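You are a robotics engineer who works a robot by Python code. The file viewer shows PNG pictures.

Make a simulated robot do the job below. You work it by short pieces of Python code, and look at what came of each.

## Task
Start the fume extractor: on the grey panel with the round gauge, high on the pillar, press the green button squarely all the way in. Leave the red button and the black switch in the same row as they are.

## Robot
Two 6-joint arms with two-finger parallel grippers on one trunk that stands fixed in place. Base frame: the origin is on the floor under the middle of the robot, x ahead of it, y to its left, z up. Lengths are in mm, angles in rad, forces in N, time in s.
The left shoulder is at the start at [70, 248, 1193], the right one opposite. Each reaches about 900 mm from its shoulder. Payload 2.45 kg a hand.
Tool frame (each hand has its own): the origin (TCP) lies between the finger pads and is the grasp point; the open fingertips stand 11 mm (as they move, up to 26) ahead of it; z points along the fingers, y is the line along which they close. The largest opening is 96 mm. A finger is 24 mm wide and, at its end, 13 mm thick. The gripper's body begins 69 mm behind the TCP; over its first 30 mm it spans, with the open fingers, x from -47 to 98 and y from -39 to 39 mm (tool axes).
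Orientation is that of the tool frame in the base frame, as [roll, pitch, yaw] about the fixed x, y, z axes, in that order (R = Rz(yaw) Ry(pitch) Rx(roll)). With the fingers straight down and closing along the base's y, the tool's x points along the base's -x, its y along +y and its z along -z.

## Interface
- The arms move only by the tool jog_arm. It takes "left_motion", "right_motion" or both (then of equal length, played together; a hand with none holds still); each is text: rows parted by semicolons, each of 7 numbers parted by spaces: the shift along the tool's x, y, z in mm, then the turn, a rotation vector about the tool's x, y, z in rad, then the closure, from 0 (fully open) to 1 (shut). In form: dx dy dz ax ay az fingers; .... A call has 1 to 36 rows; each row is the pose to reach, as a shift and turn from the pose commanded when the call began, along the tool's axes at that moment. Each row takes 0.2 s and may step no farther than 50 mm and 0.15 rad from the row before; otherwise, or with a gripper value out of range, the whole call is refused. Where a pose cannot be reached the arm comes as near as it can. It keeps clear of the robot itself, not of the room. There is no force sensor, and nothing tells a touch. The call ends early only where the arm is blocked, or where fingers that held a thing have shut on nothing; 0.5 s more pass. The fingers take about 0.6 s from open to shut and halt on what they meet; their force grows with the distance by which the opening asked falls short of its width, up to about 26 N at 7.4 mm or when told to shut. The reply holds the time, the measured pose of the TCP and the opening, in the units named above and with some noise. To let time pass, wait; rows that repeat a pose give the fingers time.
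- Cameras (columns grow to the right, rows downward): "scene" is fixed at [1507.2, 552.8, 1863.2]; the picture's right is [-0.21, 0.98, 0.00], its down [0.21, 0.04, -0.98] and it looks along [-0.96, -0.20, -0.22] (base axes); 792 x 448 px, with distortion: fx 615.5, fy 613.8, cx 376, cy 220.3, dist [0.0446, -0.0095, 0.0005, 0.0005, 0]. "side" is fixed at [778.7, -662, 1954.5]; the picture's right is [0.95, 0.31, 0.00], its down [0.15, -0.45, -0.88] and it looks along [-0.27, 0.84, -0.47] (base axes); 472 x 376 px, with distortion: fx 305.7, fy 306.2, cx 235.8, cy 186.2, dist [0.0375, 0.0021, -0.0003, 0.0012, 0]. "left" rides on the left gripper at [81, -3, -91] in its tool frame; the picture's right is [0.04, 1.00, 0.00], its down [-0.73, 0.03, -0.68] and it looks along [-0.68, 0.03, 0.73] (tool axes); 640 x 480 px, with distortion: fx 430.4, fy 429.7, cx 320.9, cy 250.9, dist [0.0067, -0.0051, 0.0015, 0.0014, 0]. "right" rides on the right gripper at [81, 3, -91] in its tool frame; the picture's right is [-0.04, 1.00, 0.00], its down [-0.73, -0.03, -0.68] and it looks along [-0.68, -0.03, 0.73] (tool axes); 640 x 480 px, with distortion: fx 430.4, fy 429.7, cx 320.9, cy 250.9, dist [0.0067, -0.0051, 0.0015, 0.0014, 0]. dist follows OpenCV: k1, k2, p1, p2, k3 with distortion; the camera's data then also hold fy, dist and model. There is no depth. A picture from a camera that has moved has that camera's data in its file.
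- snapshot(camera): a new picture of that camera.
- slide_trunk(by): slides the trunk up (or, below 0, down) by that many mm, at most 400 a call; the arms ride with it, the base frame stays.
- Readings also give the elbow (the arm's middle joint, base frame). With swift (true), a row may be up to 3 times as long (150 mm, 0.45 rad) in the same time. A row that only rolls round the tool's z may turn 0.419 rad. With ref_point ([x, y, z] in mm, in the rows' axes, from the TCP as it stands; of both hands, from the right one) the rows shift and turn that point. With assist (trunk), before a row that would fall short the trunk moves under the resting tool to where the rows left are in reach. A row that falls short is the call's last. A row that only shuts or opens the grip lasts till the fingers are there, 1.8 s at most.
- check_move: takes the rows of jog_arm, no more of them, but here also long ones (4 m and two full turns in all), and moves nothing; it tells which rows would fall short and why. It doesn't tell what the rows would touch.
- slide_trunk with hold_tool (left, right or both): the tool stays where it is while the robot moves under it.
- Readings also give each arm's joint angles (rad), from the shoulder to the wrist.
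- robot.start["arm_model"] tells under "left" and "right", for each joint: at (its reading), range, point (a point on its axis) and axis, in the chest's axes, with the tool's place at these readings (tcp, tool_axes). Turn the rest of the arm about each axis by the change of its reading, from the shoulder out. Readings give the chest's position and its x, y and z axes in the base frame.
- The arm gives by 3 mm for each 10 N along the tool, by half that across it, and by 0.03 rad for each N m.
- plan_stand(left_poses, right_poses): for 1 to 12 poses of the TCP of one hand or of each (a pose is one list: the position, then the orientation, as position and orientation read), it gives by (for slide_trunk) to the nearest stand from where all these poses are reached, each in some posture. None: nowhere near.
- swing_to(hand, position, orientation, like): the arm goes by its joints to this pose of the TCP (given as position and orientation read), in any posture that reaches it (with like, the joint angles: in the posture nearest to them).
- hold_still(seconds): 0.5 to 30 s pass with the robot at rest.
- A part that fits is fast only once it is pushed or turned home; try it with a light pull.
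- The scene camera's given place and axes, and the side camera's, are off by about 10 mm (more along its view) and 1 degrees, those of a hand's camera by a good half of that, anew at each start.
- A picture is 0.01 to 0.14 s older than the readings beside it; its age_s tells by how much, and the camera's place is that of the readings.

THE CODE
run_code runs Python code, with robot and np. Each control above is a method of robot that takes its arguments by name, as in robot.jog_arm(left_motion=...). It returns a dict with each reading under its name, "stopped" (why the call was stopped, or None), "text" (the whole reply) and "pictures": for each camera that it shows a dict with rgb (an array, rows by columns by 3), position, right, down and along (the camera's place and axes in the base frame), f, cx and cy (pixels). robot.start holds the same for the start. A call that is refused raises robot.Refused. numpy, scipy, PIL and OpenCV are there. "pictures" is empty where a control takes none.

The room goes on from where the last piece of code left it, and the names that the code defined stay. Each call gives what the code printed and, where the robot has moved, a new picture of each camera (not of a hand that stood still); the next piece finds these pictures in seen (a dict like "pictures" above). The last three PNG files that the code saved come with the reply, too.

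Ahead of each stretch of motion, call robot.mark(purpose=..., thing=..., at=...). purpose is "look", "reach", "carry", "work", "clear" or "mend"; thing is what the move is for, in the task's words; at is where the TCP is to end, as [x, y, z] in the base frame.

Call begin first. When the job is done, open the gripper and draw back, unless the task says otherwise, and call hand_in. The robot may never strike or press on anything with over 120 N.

Request:
begin()

```text
The code runs in /workdir/runs/start0.
time_s: 0.0
left_position: [564.2, 247.8, 1444.4]
left_orientation: [-3.141, -0.002, -3.139]
left_opening: 95.9
left_joint angles: [2.62, 0.0, 0.0, 0.646, 0.0, -1.97, 0.0]
left_elbow: [283.2, 249.7, 1501.7]
right_position: [563.5, -247.5, 1323.8]
right_orientation: [-3.141, -0.001, -3.141]
right_opening: 96.2
right_joint angles: [2.74, 0.0, 0.0, 1.25, 0.0, -1.487, 0.0]
right_elbow: [245.8, -247.9, 1526.1]
trunk travel left (down, up): [-677.0, 163.0]
chest position: [3.2, -0.6, 1192.7]
chest axes: [[1.0, 0.0, -0.0037], [0.0, 1.0, 0.0], [0.0037, 0.0, 1.0]]
at 0 s; pictures: scene, right, left, side
```

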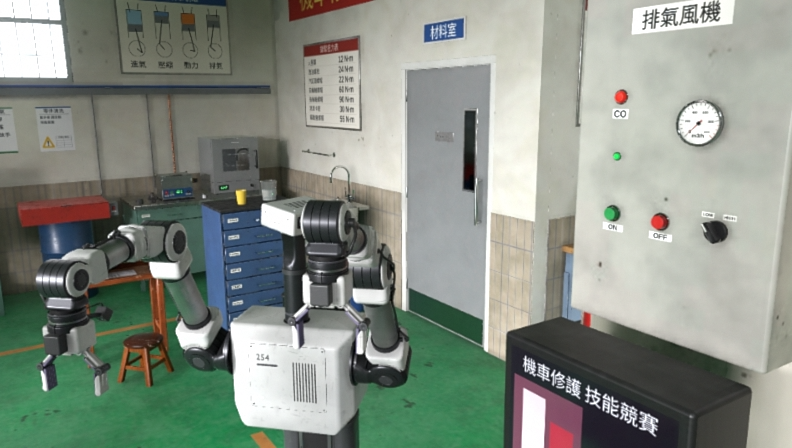

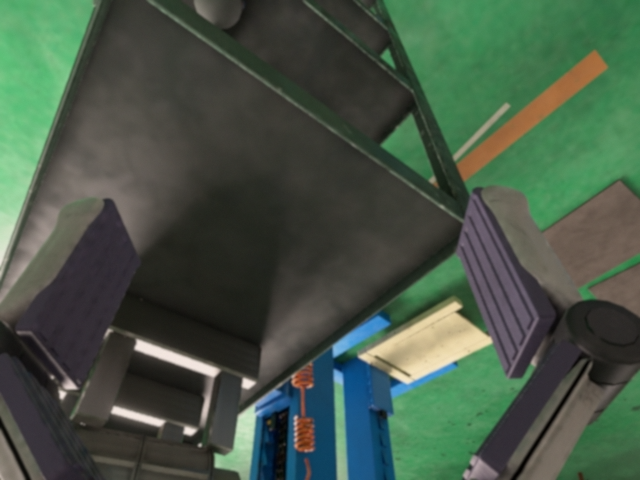

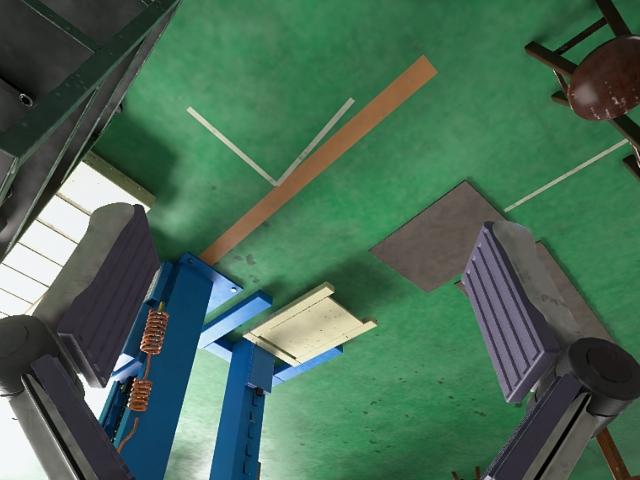

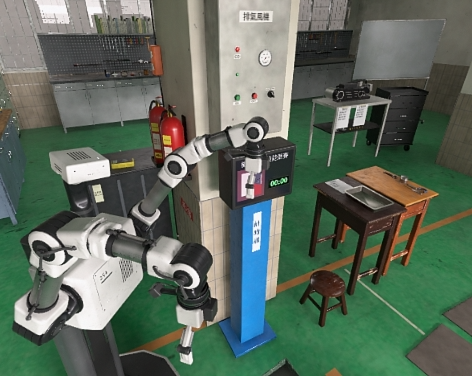

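```python
from PIL import Image
import cv2, json
S=robot.start
for k,v in S.items():
    if k!='pictures': print(k, v)
for c,p in S['pictures'].items():
    print(c,{k:v for k,v in p.items() if k!='rgb'})
def crop(rgb,box,s,name):
    im=Image.fromarray(rgb).crop(box); im=im.resize((im.width*s,im.height*s),Image.BICUBIC); im.save(name)
crop(S['pictures']['scene']['rgb'],(560,0,792,448),3,'a.png')
crop(S['pictures']['side']['rgb'],(200,0,320,220),6,'b.png')
```

```text
stopped None
text time_s: 0.0
left_position: [564.2, 247.8, 1444.4]
left_orientation: [-3.141, -0.002, -3.139]
left_opening: 95.9
left_joint angles: [2.62, 0.0, 0.0, 0.646, 0.0, -1.97, 0.0]
left_elbow: [283.2, 249.7, 1501.7]
right_position: [563.5, -247.5, 1323.8]
right_orientation: [-3.141, -0.001, -3.141]
right_opening: 96.2
right_joint angles: [2.74, 0.0, 0.0, 1.25, 0.0, -1.487, 0.0]
right_elbow: [245.8, -247.9, 1526.1]
trunk travel left (down, up): [-677.0, 163.0]
chest position: [3.2, -0.6, 1192.7]
chest axes: [[1.0, 0.0, -0.0037], [0.0, 1.0, 0.0], [0.0037, 0.0, 1.0]]
time_s 0.0
left_position [564.2, 247.8, 1444.4]
left_orientation [-3.141, -0.002, -3.139]
left_opening 95.9
left_joint angles [2.62, 0.0, 0.0, 0.646, 0.0, -1.97, 0.0]
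left_elbow [283.2, 249.7, 1501.7]
right_position [563.5, -247.5, 1323.8]
right_orientation [-3.141, -0.001, -3.141]
right_opening 96.2
right_joint angles [2.74, 0.0, 0.0, 1.25, 0.0, -1.487, 0.0]
right_elbow [245.8, -247.9, 1526.1]
trunk travel left (down, up) [-677.0, 163.0]
chest position [3.2, -0.6, 1192.7]
chest axes [[1.0, 0.0, -0.0037], [0.0, 1.0, 0.0], [0.0037, 0.0, 1.0]]
arm_model {'left': {'at': [2.61974, 0.0, 0.0, 0.64595, 0.0, -1.97135, 0.0], 'range': [[-1.15192, 2.96706], [-0.40143, 2.56563], [0.0, 0.0], [0.03491, 2.51327], [-2.86234, 2.86234], [-2.00713, 2.00713], [-3.00197, 3.00197]], 'point': [[65.5, 175.9, 0.5], [65.5, 248.2, 0.5], [121.4, 248.2, 98.5], [278.6, 248.2, 311.6], [357.8, 248.2, 379.5], [552.1, 248.2, 463.3], [552.4, 248.2, 408.3]], 'axis': [[0.0, -1.0, 0.0], [-0.8688, 0.0, 0.4952], [0.0, 0.0, 0.0], [0.0, 1.0, -0.0001], [-0.9184, -0.0001, -0.3958], [0.0001, -1.0, 0.0], [-0.0064, 0.0, 1.0]], 'slides': [False, False, False, False, False, False, False], 'tcp': [553.4, 248.2, 256.7], 'tool_axes': [[-1.0, -0.0001, -0.0064], [-0.0001, 1.0, 0.0], [0.0064, 0.0, -1.0]]}, 'right': {'at': [2.73964, 0.0, 0.0, 1.24983, 0.0, -1.48702, 0.0], 'range': [[-1.15192, 2.96706], [-0.40143, 2.56563], [0.0, 0.0], [0.03491, 2.51327], [-2.86234, 2.86234], [-2.00713, 2.00713], [-3.00197, 3.00197]], 'point': [[65.5, -175.9, 0.5], [65.5, -248.3, 0.5], [109.3, -248.3, 104.4], [239.8, -248.3, 334.9], [341.5, -248.3, 358.1], [552.5, -248.3, 341.7], [552.9, -248.3, 286.7]], 'axis': [[0.0, -1.0, 0.0], [0.9217, 0.0, -0.3878], [0.0, 0.0, 0.0], [0.0, 1.0, 0.0001], [0.997, 0.0, -0.0772], [0.0, -1.0, 0.0], [0.0064, 0.0, -1.0]], 'slides': [False, False, False, False, False, False, False], 'tcp': [553.8, -248.3, 135.1], 'tool_axes': [[-1.0, 0.0, -0.0064], [0.0, 1.0, 0.0], [0.0064, 0.0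, -1.0]]}}
scene {'position': array([1507.2,  552.8, 1863.2]), 'right': array([-0.2058,  0.9786,  0.    ]), 'down': array([ 0.2106,  0.0443, -0.9766]), 'along': array([-0.9557, -0.2009, -0.2152]), 'f': 615.5, 'cx': 376.0, 'cy': 220.3, 'fy': 613.8, 'dist': array([ 0.0446, -0.0095,  0.0005,  0.0005,  0.    ]), 'model': 'radial', 'age_s': 0.033}
right {'position': array([ 482.7, -244.9, 1414. ]), 'right': array([ 3.980e-02,  9.992e-01, -1.000e-04]), 'down': array([ 0.7344, -0.0291,  0.6781]), 'along': array([ 0.6776, -0.027 , -0.735 ]), 'f': 430.4, 'cx': 320.9, 'cy': 250.9, 'fy': 429.7, 'dist': array([ 0.0067, -0.0051,  0.0015,  0.0014,  0.    ]), 'model': 'radial', 'age_s': 0.018}
left {'position': array([ 483.4,  244. , 1535.1]), 'right': array([-0.0385,  0.9993, -0.001 ]), 'down': array([0.7348, 0.029 , 0.6777]), 'along': array([ 0.6773,  0.0253, -0.7354]), 'f': 430.4, 'cx': 320.9, 'cy': 250.9, 'fy': 429.7, 'dist': array([ 0.0067, -0.0051,  0.0015,  0.0014,  0.    ]), 'model': 'radial', 'age_s': 0.022}
side {'position': array([ 778.7, -662. , 1954.5]), 'right': array([0.9521, 0.3059, 0.    ]), 'down': array([ 0.1451, -0.4516, -0.8803]), 'along': array([-0.2693,  0.8381, -0.4744]), 'f': 305.7, 'cx': 235.8, 'cy': 186.2, 'fy': 306.2, 'dist': array([ 0.0375,  0.0021, -0.0003,  0.0012,  0.    ]), 'model': 'radial', 'age_s': 0.046}
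at 0 s; pictures: a.png, b.png
```

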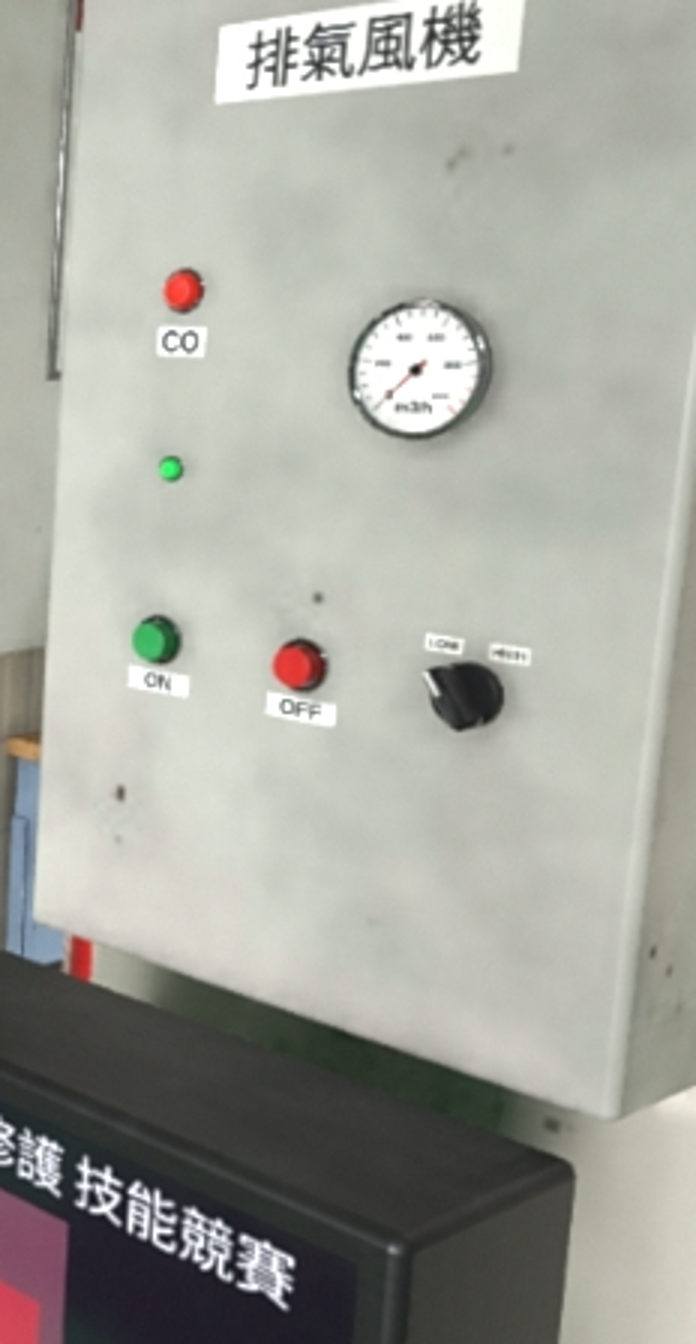

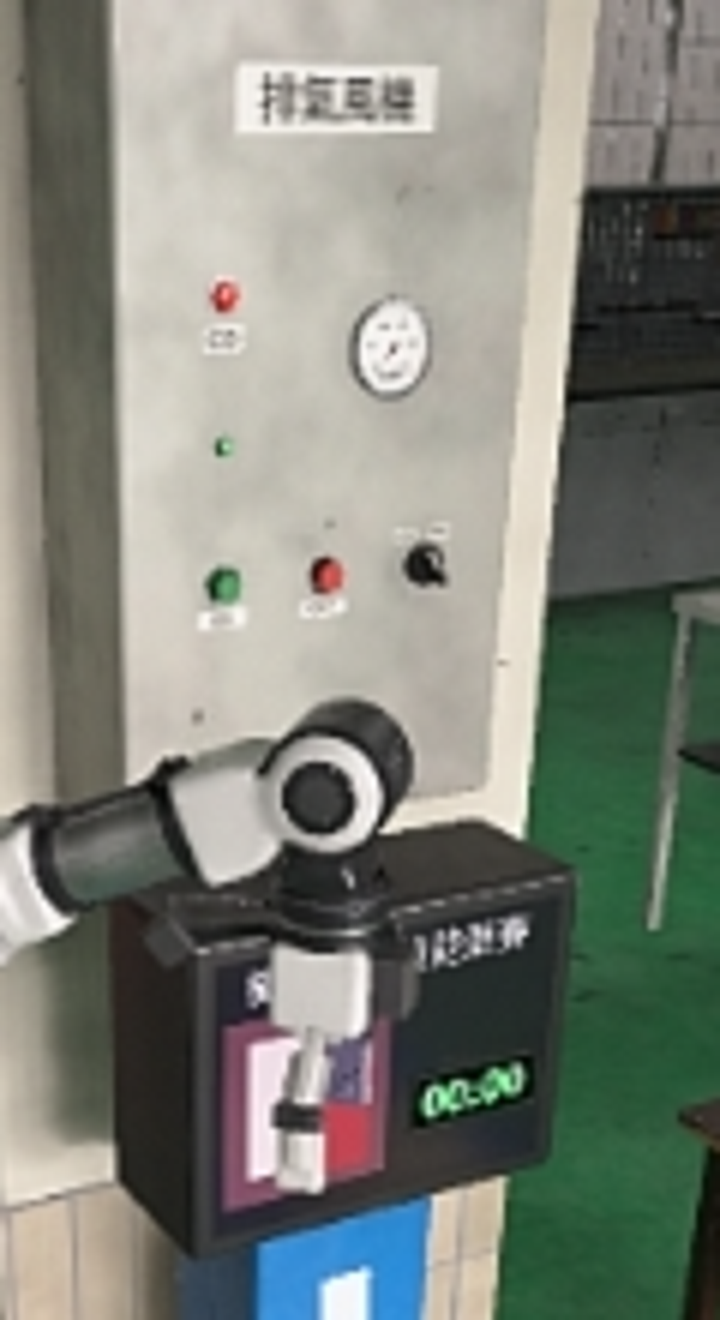

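```python
np.set_printoptions(precision=3,suppress=True)
def K(p): return np.array([[p['f'],0,p['cx']],[0,p['fy'],p['cy']],[0,0,1]])
def Rm(p): return np.array([p['right'],p['down'],p['along']]).T
def ray(p,uv):
    n=cv2.undistortPoints(np.array([[uv]],float),K(p),np.array(p['dist']))[0,0]
    d=Rm(p)@np.array([n[0],n[1],1]); return np.array(p['position'],float),d/np.linalg.norm(d)
def proj(p,X):
    X=np.atleast_2d(X).astype(float); c=(X-p['position'])@Rm(p)
    return cv2.projectPoints(c,np.zeros(3),np.zeros(3),K(p),np.array(p['dist']))[0][:,0]
def tri(rs):
    A=np.zeros((3,3));b=np.zeros(3)
    for o,d in rs:
        M=np.eye(3)-np.outer(d,d);A+=M;b+=M@o
    X=np.linalg.solve(A,b)
    return X,[np.linalg.norm(np.cross(X-o,d)) for o,d in rs]
sc=S['pictures']['scene'];sd=S['pictures']['side']
fa=lambda x,y:(560+(x+.5)/3-.5,(y+.5)/3-.5)
fb=lambda x,y:(200+(x+.5)/6-.5,(y+.5)/6-.5)
F={'green':((151,640),(226,585)),'red':((294,666),(328,576)),'co':((181,290),(226,296)),'lamp':((170,468),(224,446)),'gauge':((415,370),(392,349)),
'lblTL':((219,27),(236,65)),'lblBL':((215,103),(236,133)),'lblBR':((519,70),(436,132)),'spot':((120,793),(198,716)),'spot2':((318,597),(330,523)),
'ON':((158,682),(222,619)),'OFF':((301,709),(324,607)),'CO':((181,342),(224,339)),'panelBR':((614,1117),(485,790)),'boxFR':((398,1248),(575,872)),'boxBR':((572,1163),(474,820))}
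P={}
for k,(a,b) in F.items():
    X,e=tri([ray(sc,fa(*a)),ray(sd,fb(*b))]);P[k]=X;print(k,X,np.round(e,1))
pts=np.array([P[k] for k in ['lblTL','lblBL','lblBR','spot','spot2','ON','OFF','CO','panelBR']])
c=pts.mean(0);u,s,vt=np.linalg.svd(pts-c);print(c,vt[2],(pts-c)@vt[2])
crop(sc['rgb'],(230,180,430,400),4,'a.png')
crop(sd['rgb'],(0,100,320,376),3,'b.png')
```

```text
green [ 334.384  743.465 1634.964] [2.3 2.3]
red [ 399.737  809.358 1634.376] [0.6 0.6]
co [ 333.586  742.992 1842.301] [0.3 0.3]
lamp [ 331.415  746.099 1738.488] [1. 1.]
gauge [ 436.274  843.805 1801.471] [0.9 0.9]
lblTL [ 338.323  749.403 1986.479] [0.4 0.4]
lblBL [ 338.032  751.167 1945.74 ] [0.2 0.2]
lblBR [ 456.738  868.199 1947.304] [2.1 2.1]
spot [ 313.202  736.141 1531.093] [2.2 2.2]
spot2 [ 397.686  818.507 1673.934] [0.4 0.4]
ON [ 328.915  750.332 1607.239] [1.8 1.8]
OFF [ 395.335  816.277 1608.279] [0.4 0.4]
CO [ 331.19   745.997 1812.786] [0.9 0.9]
panelBR [ 515.527  951.897 1426.315] [2.5 2.5]
boxFR [ 618.01   828.775 1398.856] [1.8 1.8]
boxBR [ 510.424  938.174 1399.192] [0.1 0.1]
[ 379.439  798.658 1726.574] [-0.718  0.696  0.023] [ 1.236  1.734 -2.029 -0.444 -0.503 -0.098 -1.879 -0.013  1.996]
at 0 s; pictures: a.png, b.png
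```

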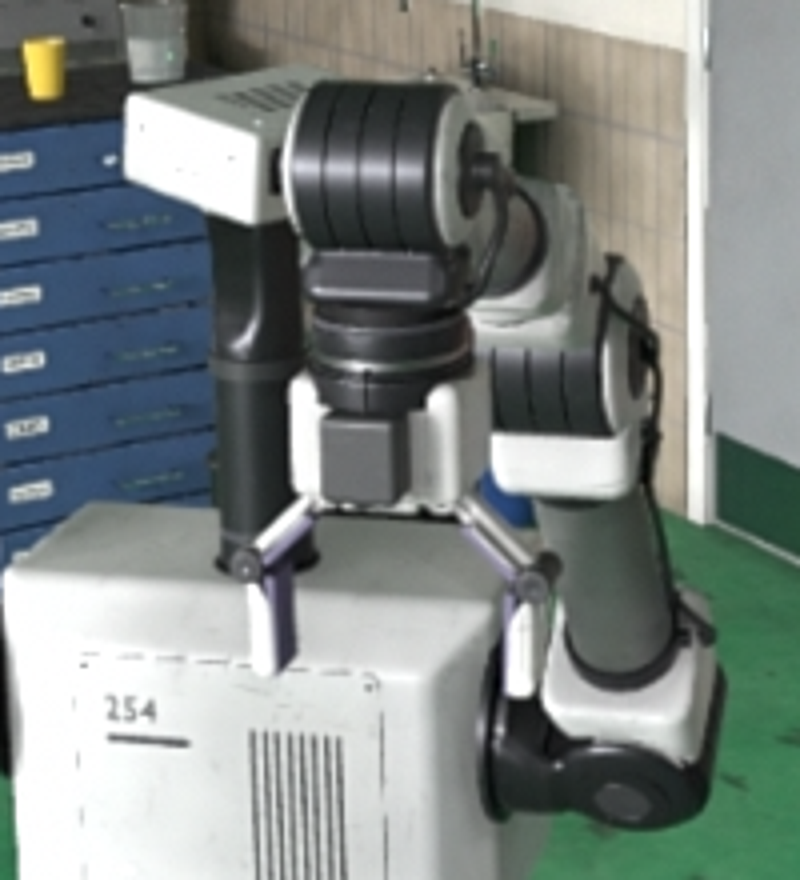

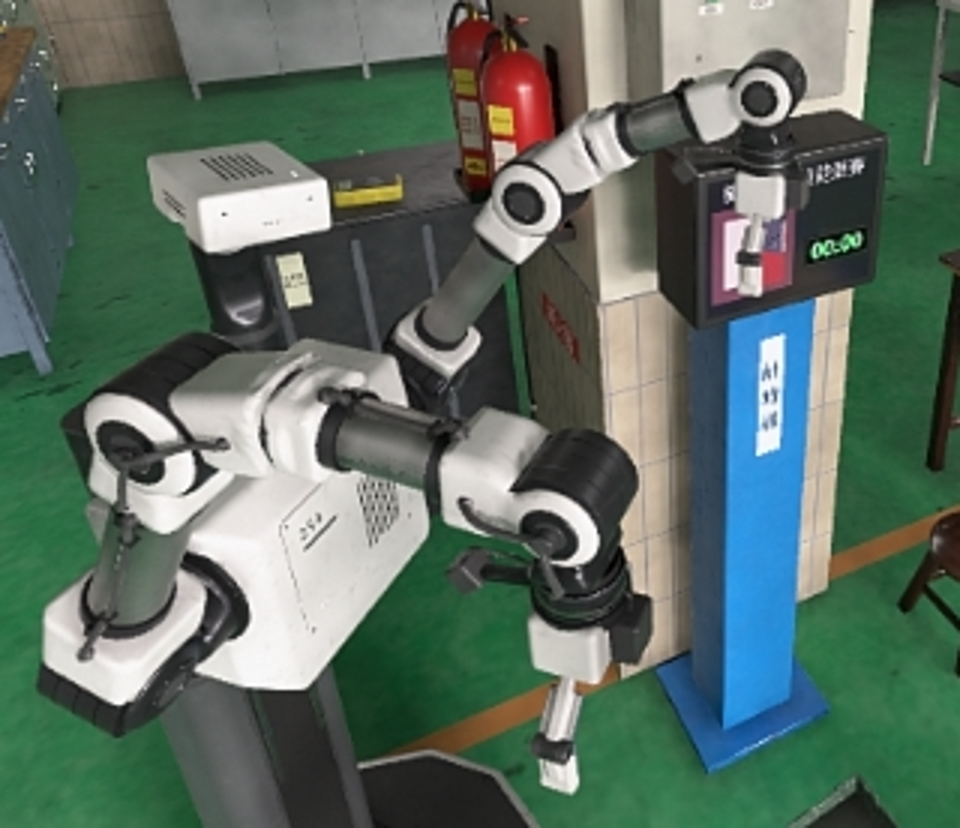

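```python
from scipy.spatial.transform import Rotation as Rot, Slerp
from scipy.optimize import least_squares
for k,(a,b) in {'boxFL':((507,333),fb(190,945)),'boxBL':((560,317),fb(108,900))}.items():
    X,e=tri([ray(sc,a),ray(sd,b)]);P[k]=X;print(k,X,e)
M=S['arm_model']['left']
def fk(q,rd=S):
    C=np.array(rd['chest axes']).T; c0=np.array(rd['chest position'])
    R=np.eye(3);t=np.zeros(3);pts=[]
    for i in range(7):
        p=np.array(M['point'][i]);a=np.array(M['axis'][i])
        pts.append(C@(R@p+t)+c0)
        if np.linalg.norm(a)<.5: continue
        Ri=Rot.from_rotvec(a/np.linalg.norm(a)*(q[i]-M['at'][i])).as_matrix()
        t=t+R@(p-Ri@p);R=R@Ri
    return C@(R@np.array(M['tcp'])+t)+c0, C@R@np.array(M['tool_axes']).T, np.array(pts)
print(fk(M['at']))
idx=[0,1,3,4,5,6];rg=np.array(M['range'])[idx]
def ik(p,R,q0,rd=S):
    def f(x):
        q=np.zeros(7);q[idx]=x;a,b,_=fk(q,rd)
        return np.r_[a-p,300*Rot.from_matrix(b@R.T).as_rotvec()]
    r=least_squares(f,np.clip(np.array(q0)[idx],rg[:,0]+1e-4,rg[:,1]-1e-4),bounds=(rg[:,0],rg[:,1]))
    q=np.zeros(7);q[idx]=r.x;return q,np.linalg.norm(r.fun)
n=np.array([-0.712,0.702,0]);n/=np.linalg.norm(n)
def Rt(roll,n=n):
    x=np.array([0,0,-1.]);x-=n*(x@n);x/=np.linalg.norm(x);y=np.cross(n,x)
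    return np.array([x,y,n]).T@Rot.from_rotvec([0,0,roll]).as_matrix()
p0=np.array(S['left_position']);R0=Rot.from_euler('xyz',S['left_orientation']).as_matrix()
G=P['green']
for roll in np.radians([-135,-90,-45,0,45,90,135,180]):
    R1=Rt(roll);p1=G-n*110
    rv=Rot.from_matrix(R0.T@R1).as_rotvec()
    q=np.array(M['at']);mx=0;tr=0
    for s in np.linspace(0,1,21)[1:]:
        qn,e=ik(p0+(p1-p0)*s,R0@Rot.from_rotvec(rv*s).as_matrix(),q);mx=max(mx,e);tr+=np.abs(qn-q);q=qn
    q2,e2=ik(G-n*15,R1,q)
    print(round(np.degrees(roll)),'x',R1[:,0],'ang',round(np.linalg.norm(rv),2),'err',round(mx,1),round(e2,1),q,q2,fk(q2)[2][3],tr)
```

```text
boxFL [ 361.689  571.684 1399.188] [np.float64(5.271477361661583), np.float64(5.2714773616615735)]
boxBL [ 252.51   675.956 1391.443] [np.float64(2.1768613218389485), np.float64(2.1768613218392017)]
(array([ 557.55 ,  247.6  , 1447.352]), array([[-1.   , -0.   ,  0.003],
       [-0.   ,  1.   ,  0.   ],
       [-0.003,  0.   , -1.   ]]), array([[  68.702,  175.3  , 1192.958],
       [  68.702,  247.6  , 1192.958],
       [ 124.964,  247.6  , 1290.751],
       [ 282.953,  247.6  , 1503.269],
       [ 362.404,  247.6  , 1570.876],
       [ 557.014,  247.6  , 1653.957],
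       [ 557.111,  247.6  , 1598.956]]))
-135 x [0.496 0.504 0.707] ang 2.09 err 179.0 8.7 [ 2.392  0.392  0.     0.182 -2.096 -1.807 -2.955] [ 2.472  0.509  0.     0.182 -2.151 -1.699 -2.959] [ 296.81   430.708 1430.938] [0.763 0.392 0.    1.58  2.096 0.236 2.971]
-90 x [ 0.702  0.712 -0.   ] ang 2.59 err 230.1 123.8 [ 2.773  0.44   0.     1.063 -2.061 -2.007 -3.002] [ 2.873  0.579  0.     1.095 -2.219 -2.007 -3.002] [ 182.125  453.097 1488.089] [1.269 0.44  0.    2.634 2.08  0.036 3.002]
-45 x [ 0.496  0.504 -0.707] ang 3.14 err 292.1 300.3 [ 2.883  0.413  0.     1.508 -1.792 -2.007 -3.002] [ 2.928  0.546  0.     1.452 -1.934 -2.007 -3.002] [ 167.078  442.607 1500.351] [0.939 0.518 0.    2.193 1.924 0.036 3.002]
0 x [ 0.  0. -1.] ang 2.6 err 21.0 8.7 [ 2.392  0.392  0.     0.182 -2.096 -1.807  0.972] [ 2.472  0.509  0.     0.182 -2.151 -1.699  0.968] [ 296.819  430.713 1430.925] [0.624 0.392 0.    1.029 2.096 0.385 1.126]
45 x [-0.496 -0.504 -0.707] ang 2.1 err 21.0 8.7 [ 2.392  0.392  0.     0.182 -2.096 -1.807  0.186] [ 2.472  0.509  0.     0.182 -2.151 -1.699  0.182] [ 296.814  430.708 1430.934] [0.397 0.392 0.    0.632 2.096 0.236 0.42 ]
90 x [-0.702 -0.712 -0.   ] ang 1.72 err 51.2 8.7 [ 2.392  0.392  0.     0.182 -2.096 -1.807 -0.599] [ 2.472  0.509  0.     0.182 -2.151 -1.699 -0.603] [ 296.81   430.703 1430.942] [0.572 0.392 0.    1.129 2.096 0.236 0.911]
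135 x [-0.496 -0.504  0.707] ang 1.57 err 92.8 8.7 [ 2.392  0.392  0.     0.182 -2.096 -1.807 -1.384] [ 2.472  0.509  0.     0.182 -2.151 -1.699 -1.388] [ 296.807  430.701 1430.946] [0.63  0.392 0.    1.28  2.096 0.236 1.486]
180 x [-0. -0.  1.] ang 1.71 err 134.6 8.7 [ 2.392  0.392  0.     0.182 -2.096 -1.807 -2.17 ] [ 2.472  0.509  0.     0.182 -2.151 -1.699 -2.174] [ 296.808  430.703 1430.943] [0.693 0.392 0.    1.426 2.096 0.236 2.205]
at 0 s; pictures: none, as the robot has not moved
```

```python
def pose6(p,R): return [float(v) for v in np.r_[p,Rot.from_matrix(R).as_euler('xyz')]]
for roll in np.radians([90,135]):
    print(robot.plan_stand(left_poses=[pose6(G-n*d,Rt(roll)) for d in (120,60,5)])['text'])
for dz in (40,70,100,130,160):
    rd=dict(S);rd['chest position']=np.array(S['chest position'])+[0,0,dz]
    for roll in np.radians([90]):
        R1=Rt(roll);p1=G-n*110;pa=p0+[0,0,dz]
        rv=Rot.from_matrix(R0.T@R1).as_rotvec()
        q=np.array(M['at']);es=[];q5=[]
        for s in np.linspace(0,1,11)[1:]:
            q,e=ik(pa+(p1-pa)*s,R0@Rot.from_rotvec(rv*s).as_matrix(),q,rd);es.append(round(e));q5.append(q[5])
        q2,e2=ik(G-n*10,R1,q,rd)
        print(dz,es,q,q2,round(e2,1),fk(q2,rd)[2][3])
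```

```text
by: None
by: None
40 [12, 23, 32, 38, 41, 41, 36, 6, 1, 1] [ 2.346  0.408  0.     0.182 -2.066 -1.847 -0.551] [ 2.353  0.535  0.     0.035 -2.095 -1.685 -0.624] 10.4 [ 319.939  439.08  1438.898]
70 [10, 19, 26, 31, 33, 33, 31, 24, 8, 0] [ 2.523  0.436  0.     0.611 -2.059 -1.979 -0.301] [ 2.721  0.592  0.     0.795 -2.218 -1.937 -0.259] 0.0 [ 224.388  457.375 1534.9  ]
100 [8, 16, 21, 24, 25, 26, 26, 25, 19, 8] [ 2.546  0.457  0.     0.727 -2.033 -2.007 -0.2  ] [ 2.763  0.629  0.     0.938 -2.223 -1.999 -0.161] 0.0 [ 209.947  468.562 1563.922]
130 [6, 12, 15, 17, 18, 19, 21, 24, 26, 21] [ 2.544  0.478  0.     0.793 -2.005 -2.007 -0.121] [ 2.756  0.657  0.     0.986 -2.21  -2.007 -0.098] 11.1 [ 209.375  477.004 1587.118]
160 [4, 8, 10, 10, 10, 11, 15, 22, 30, 31] [ 2.547  0.5    0.     0.873 -1.976 -2.007 -0.032] [ 2.741  0.684  0.     1.021 -2.192 -2.007 -0.036] 22.8 [ 210.974  484.933 1609.137]
at 0 s; pictures: scene, side
```

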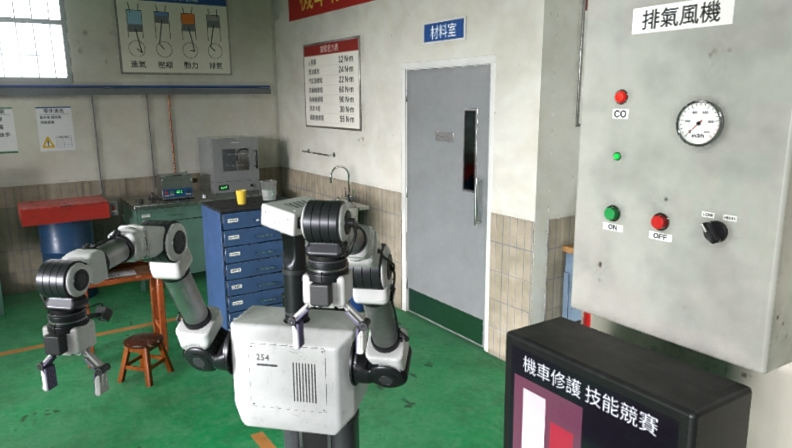

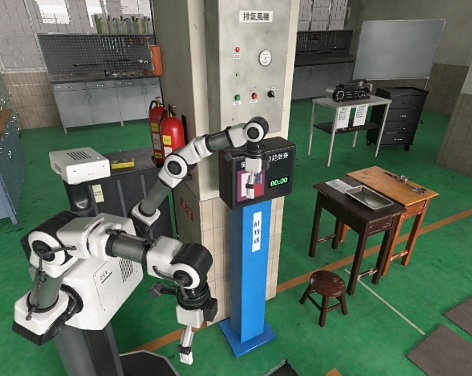

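```python
for d in (150,120,90,60,40,20,5):
    print(d,robot.plan_stand(left_poses=[pose6(G-n*d,Rt(np.pi/2))])['text'])
qs=np.array([2.6,.5,0,.7,-2.1,-1.9,-.3])
for dz in (20,30,40,50,60,70,80,90):
    rd=dict(S);rd['chest position']=np.array(S['chest position'])+[0,0,dz]
    out=[]
    for d in (150,120,90,60,30,5):
        q,e=ik(G-n*d,Rt(np.pi/2),qs,rd);out.append((round(e),round(float(q[3]),2),round(float(q[5]),2)))
    print(dz,out)
def row(p,R,g,pc,Rc): return ' '.join('%.4f'%v for v in np.r_[Rc.T@(p-pc),Rot.from_matrix(Rc.T@R).as_rotvec(),g])
for d in (110,20):
    print(robot.check_move(left_motion=row(G-n*d,Rt(np.pi/2),1,p0,R0))['text'])
```

```text
150 by: None
120 by: None
90 by: None
60 by: None
40 by: None
20 by: 100.0
5 by: 100.0
20 [(19, 0.18, -1.87), (13, 0.18, -1.84), (7, 0.18, -1.81), (3, 0.18, -1.77), (0, 0.25, -1.76), (0, 0.36, -1.76)]
30 [(14, 0.18, -1.88), (8, 0.18, -1.85), (2, 0.18, -1.82), (0, 0.35, -1.83), (0, 0.46, -1.83), (0, 0.5, -1.81)]
40 [(10, 0.18, -1.89), (3, 0.18, -1.86), (0, 0.37, -1.88), (0, 0.49, -1.88), (0, 0.56, -1.87), (0, 0.6, -1.85)]
50 [(5, 0.18, -1.9), (0, 0.34, -1.91), (0, 0.5, -1.92), (0, 0.59, -1.91), (0, 0.65, -1.9), (0, 0.68, -1.88)]
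60 [(0, 0.18, -1.91), (0, 0.48, -1.95), (0, 0.59, -1.95), (0, 0.67, -1.94), (0, 0.71, -1.93), (0, 0.74, -1.91)]
70 [(0, 0.43, -1.97), (0, 0.58, -1.98), (0, 0.67, -1.97), (0, 0.73, -1.96), (0, 0.77, -1.95), (0, 0.8, -1.93)]
80 [(0, 0.53, -2.0), (0, 0.65, -2.0), (0, 0.73, -2.0), (0, 0.79, -1.99), (0, 0.83, -1.97), (0, 0.85, -1.96)]
90 [(4, 0.56, -2.01), (4, 0.68, -2.01), (2, 0.77, -2.01), (0, 0.84, -2.0), (0, 0.88, -1.99), (0, 0.9, -1.98)]
left hand would fall short: row 1 (row 1: joint 5 at its end (1 is at the shoulder); short by 470.0 mm and 1.658 rad; the last pose is in reach with the trunk moved by 50.0 mm; with assist the robot looks for a place from which the rows are in reach)
left hand would fall short: row 1 (row 1: joint 5 at its end (1 is at the shoulder); short by 538.0 mm and 1.641 rad; the last pose is in reach with the trunk moved by 100.0 mm; with assist the robot looks for a place from which the rows are in reach)
at 0 s; pictures: scene, side
```

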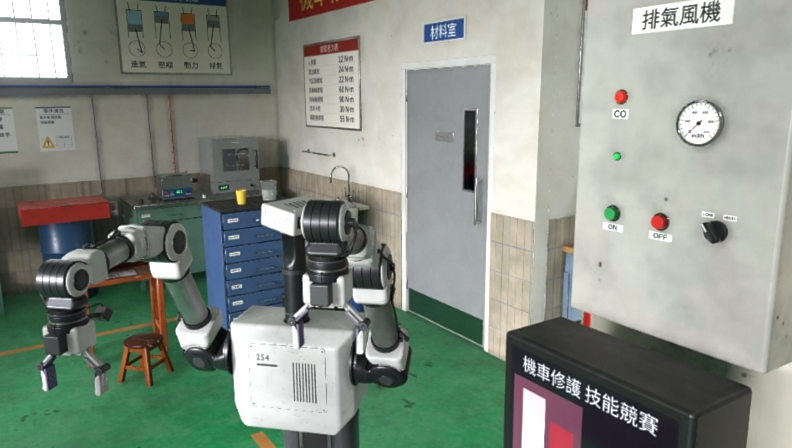

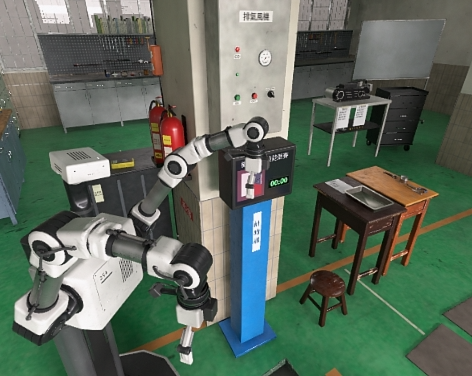

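```python
R1=Rt(np.pi/2);p1=G-n*105
robot.mark(purpose="reach",thing="green button",at=[float(v) for v in p1])
r=robot.slide_trunk(by=60);print(r['text'])
def cur(r): return np.array(r['left_position']),Rot.from_euler('xyz',r['left_orientation']).as_matrix()
pc,Rc=cur(r)
qa=np.array(r['left_joint angles']);off=pc-fk(qa,r)[0]
qb,e=ik(p1,R1,qs,r);print(off,qb,e)
N=18;rows=[];prev=(pc,Rc)
u=np.linspace(0,1,N+1)
vel=np.minimum(1,np.minimum((np.arange(N)+.7)/3,(N-np.arange(N)-.3)/4));ss=np.cumsum(vel)/vel.sum()
for s in ss:
    p,R,pts=fk(qa+(qb-qa)*s,r);p=p+off*(1-s)
    print(round(s,2),p,'front of panel',round((G-p)@n),'elbow',pts[3],round(np.linalg.norm(p-prev[0])),round(Rot.from_matrix(prev[1].T@R).magnitude(),3));prev=(p,R)
    rows.append(row(p,R,min(1,s*1.6),pc,Rc))
print(robot.check_move(left_motion=';'.join(rows))['text'])
```

```text
time_s: 1.3
left_position: [563.7, 249.1, 1504.6]
left_orientation: [-3.141, -0.002, -3.139]
left_opening: 95.9
left_joint angles: [2.618, 0.0, 0.0, 0.642, 0.0, -1.974, 0.0]
left_elbow: [284.8, 248.8, 1563.6]
right_position: [563.3, -248.4, 1381.4]
right_orientation: [-3.141, -0.001, -3.141]
right_opening: 96.2
right_joint angles: [2.738, 0.0, 0.0, 1.25, 0.0, -1.487, 0.0]
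right_elbow: [247.2, -247.2, 1586.8]
trunk travel left (down, up): [-737.0, 103.0]
chest position: [4.1, 0.0, 1252.4]
chest axes: [[1.0, 0.0, -0.0035], [0.0, 1.0, 0.0], [0.0035, 0.0, 1.0]]
[ 5.187  0.9   -2.795] [ 2.513  0.435  0.     0.557 -2.072 -1.956 -0.344] 4.709735606691656e-13
0.02 [ 564.103  258.418 1504.253] front of panel 504 elbow [ 284.834  250.759 1562.292] 9 0.026
0.05 [ 564.529  281.043 1503.794] front of panel 489 elbow [ 286.017  256.973 1561.352] 23 0.064
0.11 [ 563.604  316.818 1504.183] front of panel 463 elbow [ 287.781  266.838 1559.668] 36 0.102
0.18 [ 560.304  356.029 1506.223] front of panel 433 elbow [ 289.569  277.783 1557.525] 39 0.113
0.25 [ 554.703  394.293 1509.934] front of panel 402 elbow [ 291.171  288.702 1555.1  ] 39 0.114
0.32 [ 546.947  431.231 1515.274] front of panel 371 elbow [ 292.582  299.587 1552.397] 38 0.115
0.38 [ 537.23   466.485 1522.178] front of panel 339 elbow [ 293.796  310.429 1549.421] 37 0.115
0.45 [ 525.793  499.727 1530.555] front of panel 307 elbow [ 294.81   321.217 1546.178] 36 0.116
0.52 [ 512.92   530.665 1540.294] front of panel 277 elbow [ 295.617  331.943 1542.672] 35 0.117
0.58 [ 498.927  559.048 1551.257] front of panel 247 elbow [ 296.215  342.598 1538.908] 33 0.118
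0.65 [ 484.16   584.671 1563.284] front of panel 218 elbow [ 296.598  353.173 1534.894] 32 0.119
0.72 [ 468.982  607.382 1576.19 ] front of panel 191 elbow [ 296.762  363.658 1530.635] 30 0.12
0.79 [ 453.768  627.081 1589.769] front of panel 167 elbow [ 296.705  374.045 1526.137] 28 0.121
0.85 [ 438.894  643.727 1603.793] front of panel 144 elbow [ 296.422  384.324 1521.407] 26 0.122
0.91 [ 425.758  656.416 1616.946] front of panel 126 elbow [ 295.958  393.73  1516.83 ] 23 0.113
0.96 [ 416.715  664.062 1626.531] front of panel 114 elbow [ 295.494  400.527 1513.373] 15 0.083
0.99 [ 411.308  668.194 1632.517] front of panel 108 elbow [ 295.148  404.776 1511.145] 9 0.053
1.0 [ 409.154  669.746 1634.964] front of panel 105 elbow [ 294.993  406.519 1510.217] 4 0.022
every row is in reach
at 1 s; pictures: scene, right, left, side
```

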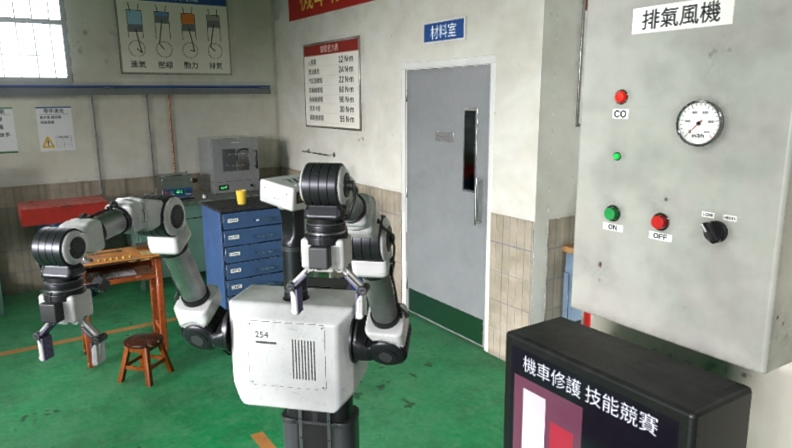

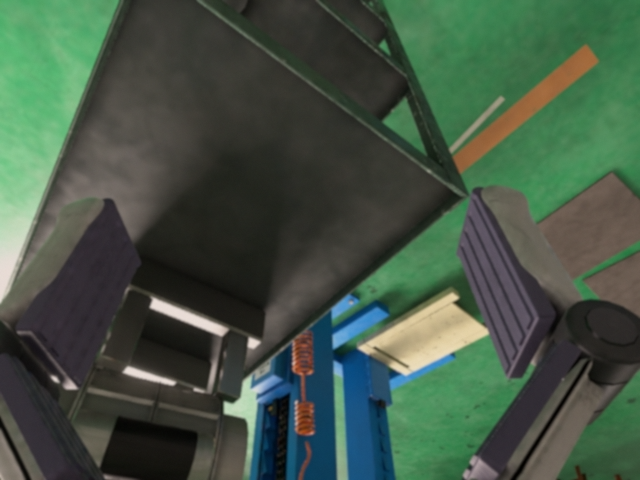

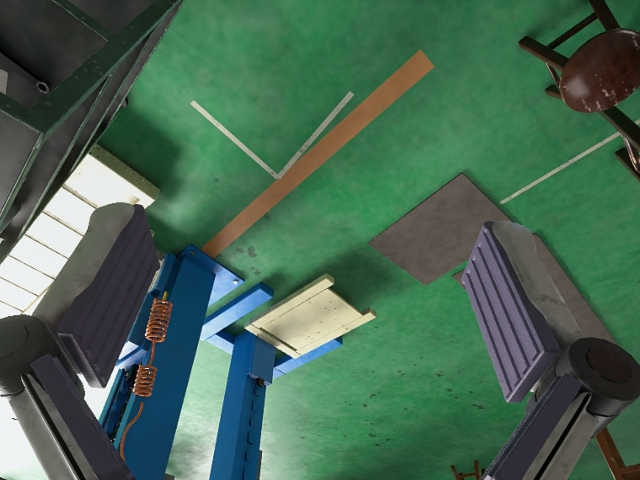

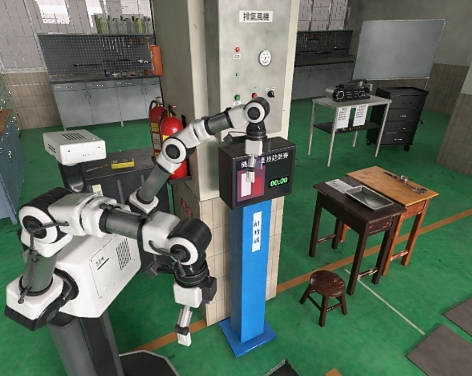

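```python
open_pic=seen['left'];r_home=r
r=robot.jog_arm(left_motion=';'.join(rows));print(r['text'])
cmd=(p1.copy(),R1.copy())
s1=robot.snapshot(camera='left');print(s1['text']);L1=s1['pictures']['left'];print({k:v for k,v in L1.items() if k!='rgb'})
r1=r
crop(L1['rgb'],(0,0,640,480),2,'a.png')
for k in ('green','red','ON','OFF','lamp'):print(k,proj(L1,P[k]))
```

```text
time_s: 6.2
left_position: [408.3, 669.7, 1636.1]
left_orientation: [1.575, -0.001, -2.35]
left_opening: 0.1
left_joint angles: [2.555, 0.436, 0.0, 0.614, -2.075, -1.972, -0.325]
left_elbow: [284.2, 404.2, 1518.5]
right_position: [562.7, -247.5, 1383.9]
right_orientation: [-3.139, -0.001, -3.141]
right_opening: 96.2
right_joint angles: [2.738, 0.0, 0.0, 1.25, 0.0, -1.489, 0.0]
right_elbow: [247.2, -247.2, 1586.8]
left joints allow a turn about the tool's z of: [2.618, -3.316]
trunk travel left (down, up): [-737.0, 103.0]
chest position: [4.9, 1.4, 1252.3]
chest axes: [[1.0, 0.0, -0.0034], [0.0, 1.0, -0.001], [0.0034, 0.001, 1.0]]
taken
{'position': array([ 415. ,  547.6, 1632. ]), 'right': array([-0.03 , -0.025,  0.999]), 'down': array([0.999, 0.045, 0.031]), 'along': array([-0.046,  0.999,  0.023]), 'f': 430.4, 'cx': 320.9, 'cy': 250.9, 'fy': 429.7, 'dist': array([ 0.007, -0.005,  0.002,  0.001,  0.   ]), 'model': 'radial', 'age_s': 0.041}
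green [[322.209  96.639]]
red [[314.982 245.264]]
ON [[264.275  88.984]]
OFF [[273.31  237.573]]
lamp [[540.563 101.156]]
at 6 s; pictures: scene, left, side, a.png
```

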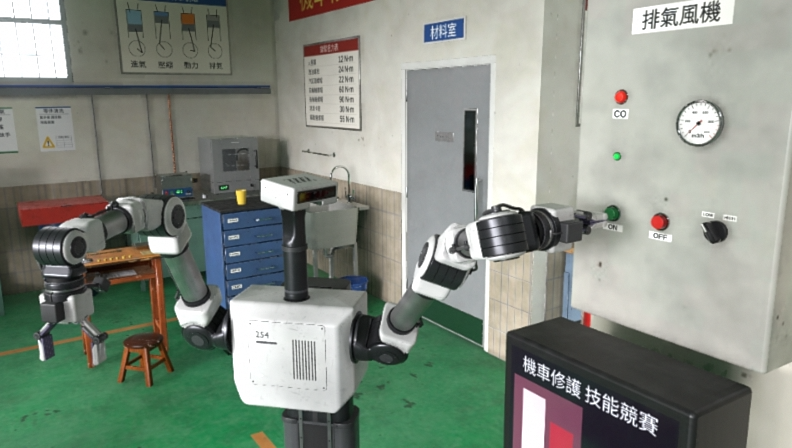

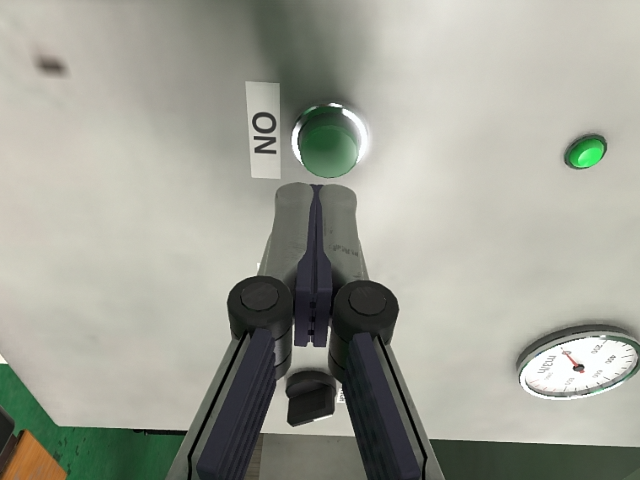

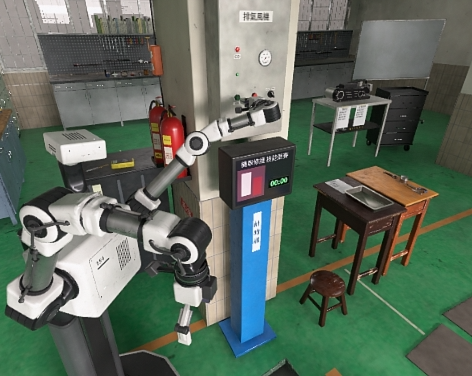

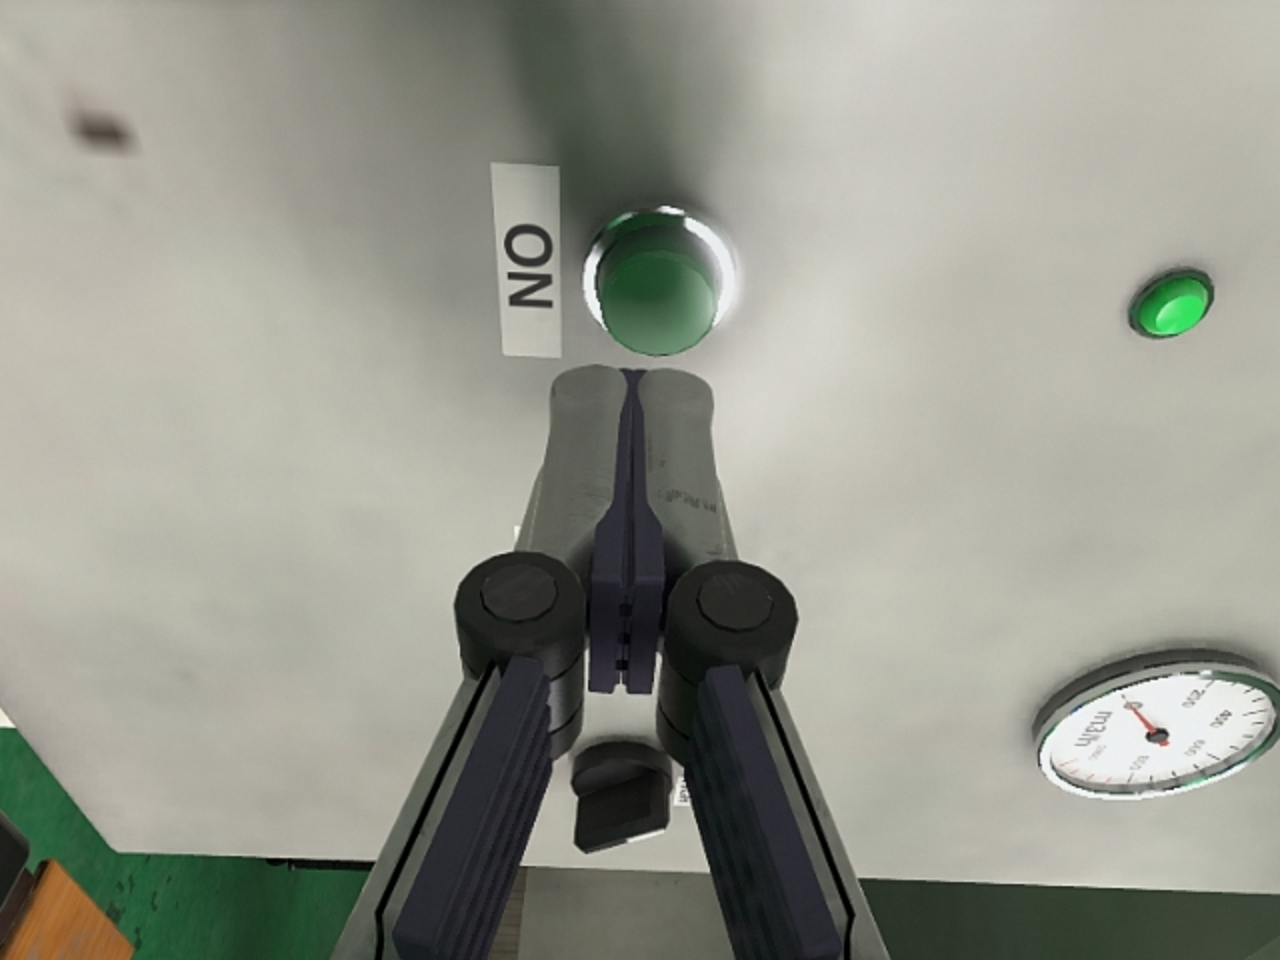

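```python
def avg(cam,k=6):
    ps=[robot.snapshot(camera=cam)['pictures'][cam] for _ in range(k)]
    p=dict(ps[0]);p['rgb']=np.mean([q['rgb'] for q in ps],0).round().astype(np.uint8)
    for a in ('position','right','down','along'):p[a]=np.mean([q[a] for q in ps],0)
    return p
L1=avg('left');SC1=avg('scene');SD1=avg('side')
print({k:v for k,v in L1.items() if k!='rgb'})
crop(L1['rgb'],(230,70,390,230),6,'a.png')
crop(SC1['rgb'],(560,180,740,260),7,'b.png')
crop(SD1['rgb'],(215,70,295,135),12,'c.png')
print(proj(SC1,[p1,p1+n*26]),proj(SD1,[p1,p1+n*26]),proj(L1,[p1,p1+n*26,p1+n*26+R1[:,0]*12,p1+n*26+R1[:,0]*6]))
```

```text
{'position': array([ 415. ,  547.6, 1632. ]), 'right': array([-0.03 , -0.025,  0.999]), 'down': array([0.999, 0.045, 0.031]), 'along': array([-0.046,  0.999,  0.023]), 'f': 430.4, 'cx': 320.9, 'cy': 250.9, 'fy': 429.7, 'dist': array([ 0.007, -0.005,  0.002,  0.001,  0.   ]), 'model': 'radial', 'age_s': 0.041}
[[571.852 218.511]
 [581.732 216.786]] [[248.284 102.227]
 [245.441 101.032]] [[321.369 249.942]
 [321.645 196.402]
 [323.202 164.733]
 [322.4   181.036]]
at 6 s; pictures: a.png, b.png, c.png
```

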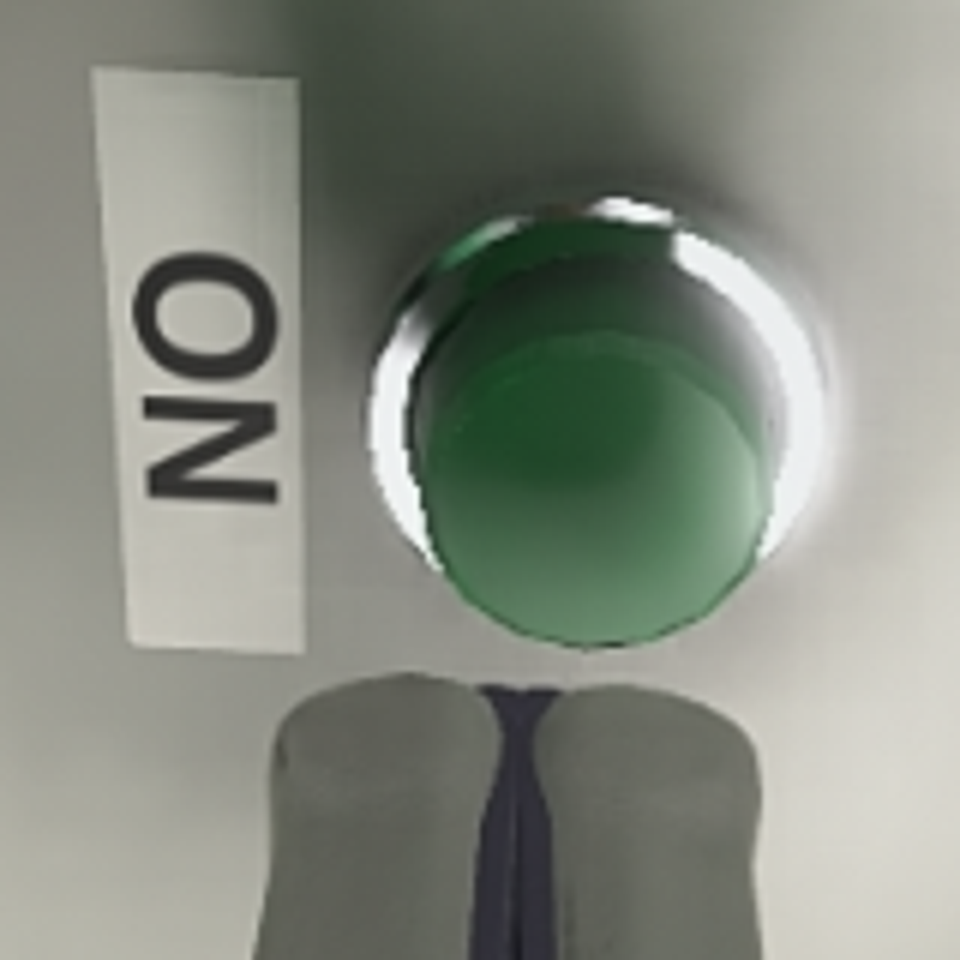

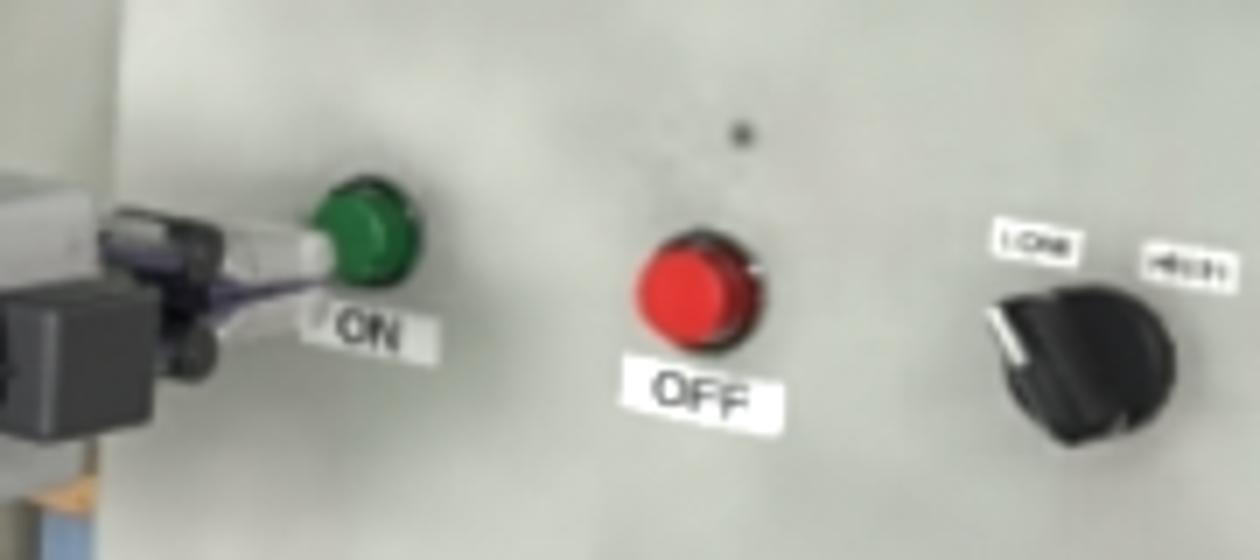

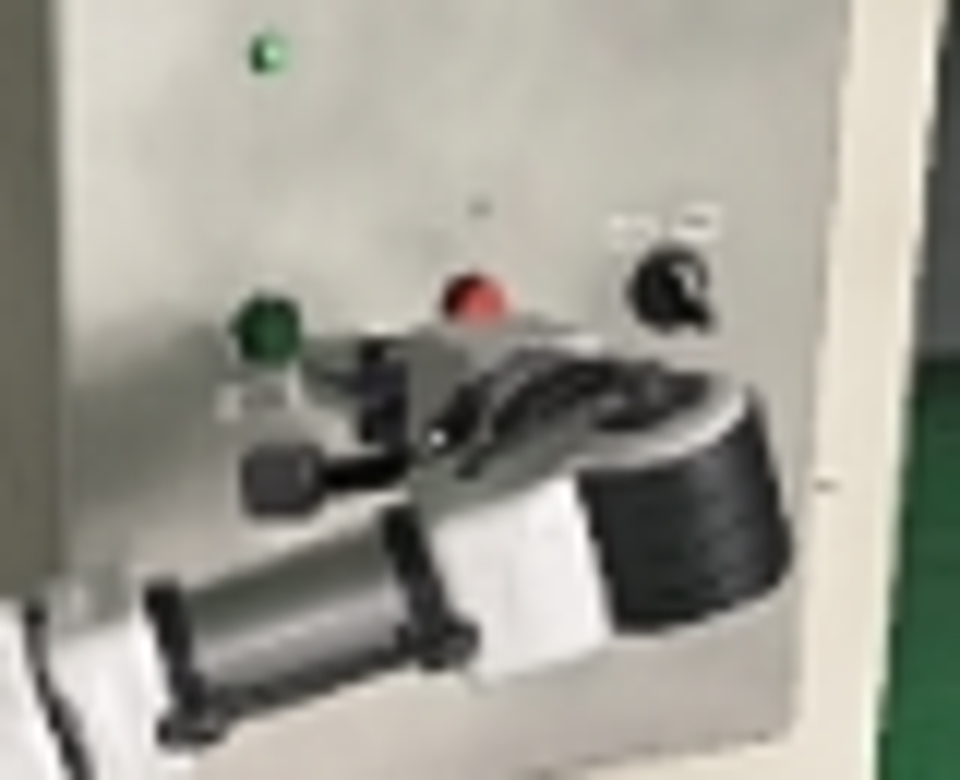

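```python
def tiles(lst,s,name):
    ims=[Image.fromarray(a).crop(b).resize(((b[2]-b[0])*s,(b[3]-b[1])*s),Image.BICUBIC) for a,b in lst]
    W=Image.new('RGB',(sum(i.width for i in ims),max(i.height for i in ims)));x=0
    for i in ims:W.paste(i,(x,0));x+=i.width
    W.save(name)
tiles([(sc['rgb'],(30,330,120,410)),(sc['rgb'],(285,290,375,370))],7,'a.png')
tiles([(sd['rgb'],(165,320,215,376)),(sd['rgb'],(225,155,275,211))],10,'b.png')
tiles([(L1['rgb'],(550,120,630,190)),(L1['rgb'],(540,330,620,400)),(L1['rgb'],(20,390,100,460)),(L1['rgb'],(10,30,90,100))],5,'c.png')
for h in ('left','right'):
    p=np.array(S[h+'_position']);R=Rot.from_euler('xyz',S[h+'_orientation']).as_matrix()
    T=[p+R@np.array([0,y,11]) for y in (-54.5,54.5)]
    print(h,proj(sc,T),proj(sd,T))
```

```text
left [[284.668 338.812]
 [345.865 344.034]] [[253.017 198.592]
 [260.692 184.034]]
right [[ 39.714 377.555]
 [ 91.136 382.599]] [[191.78  359.325]
 [210.83  317.519]]
at 6 s; pictures: a.png, b.png, c.png
```

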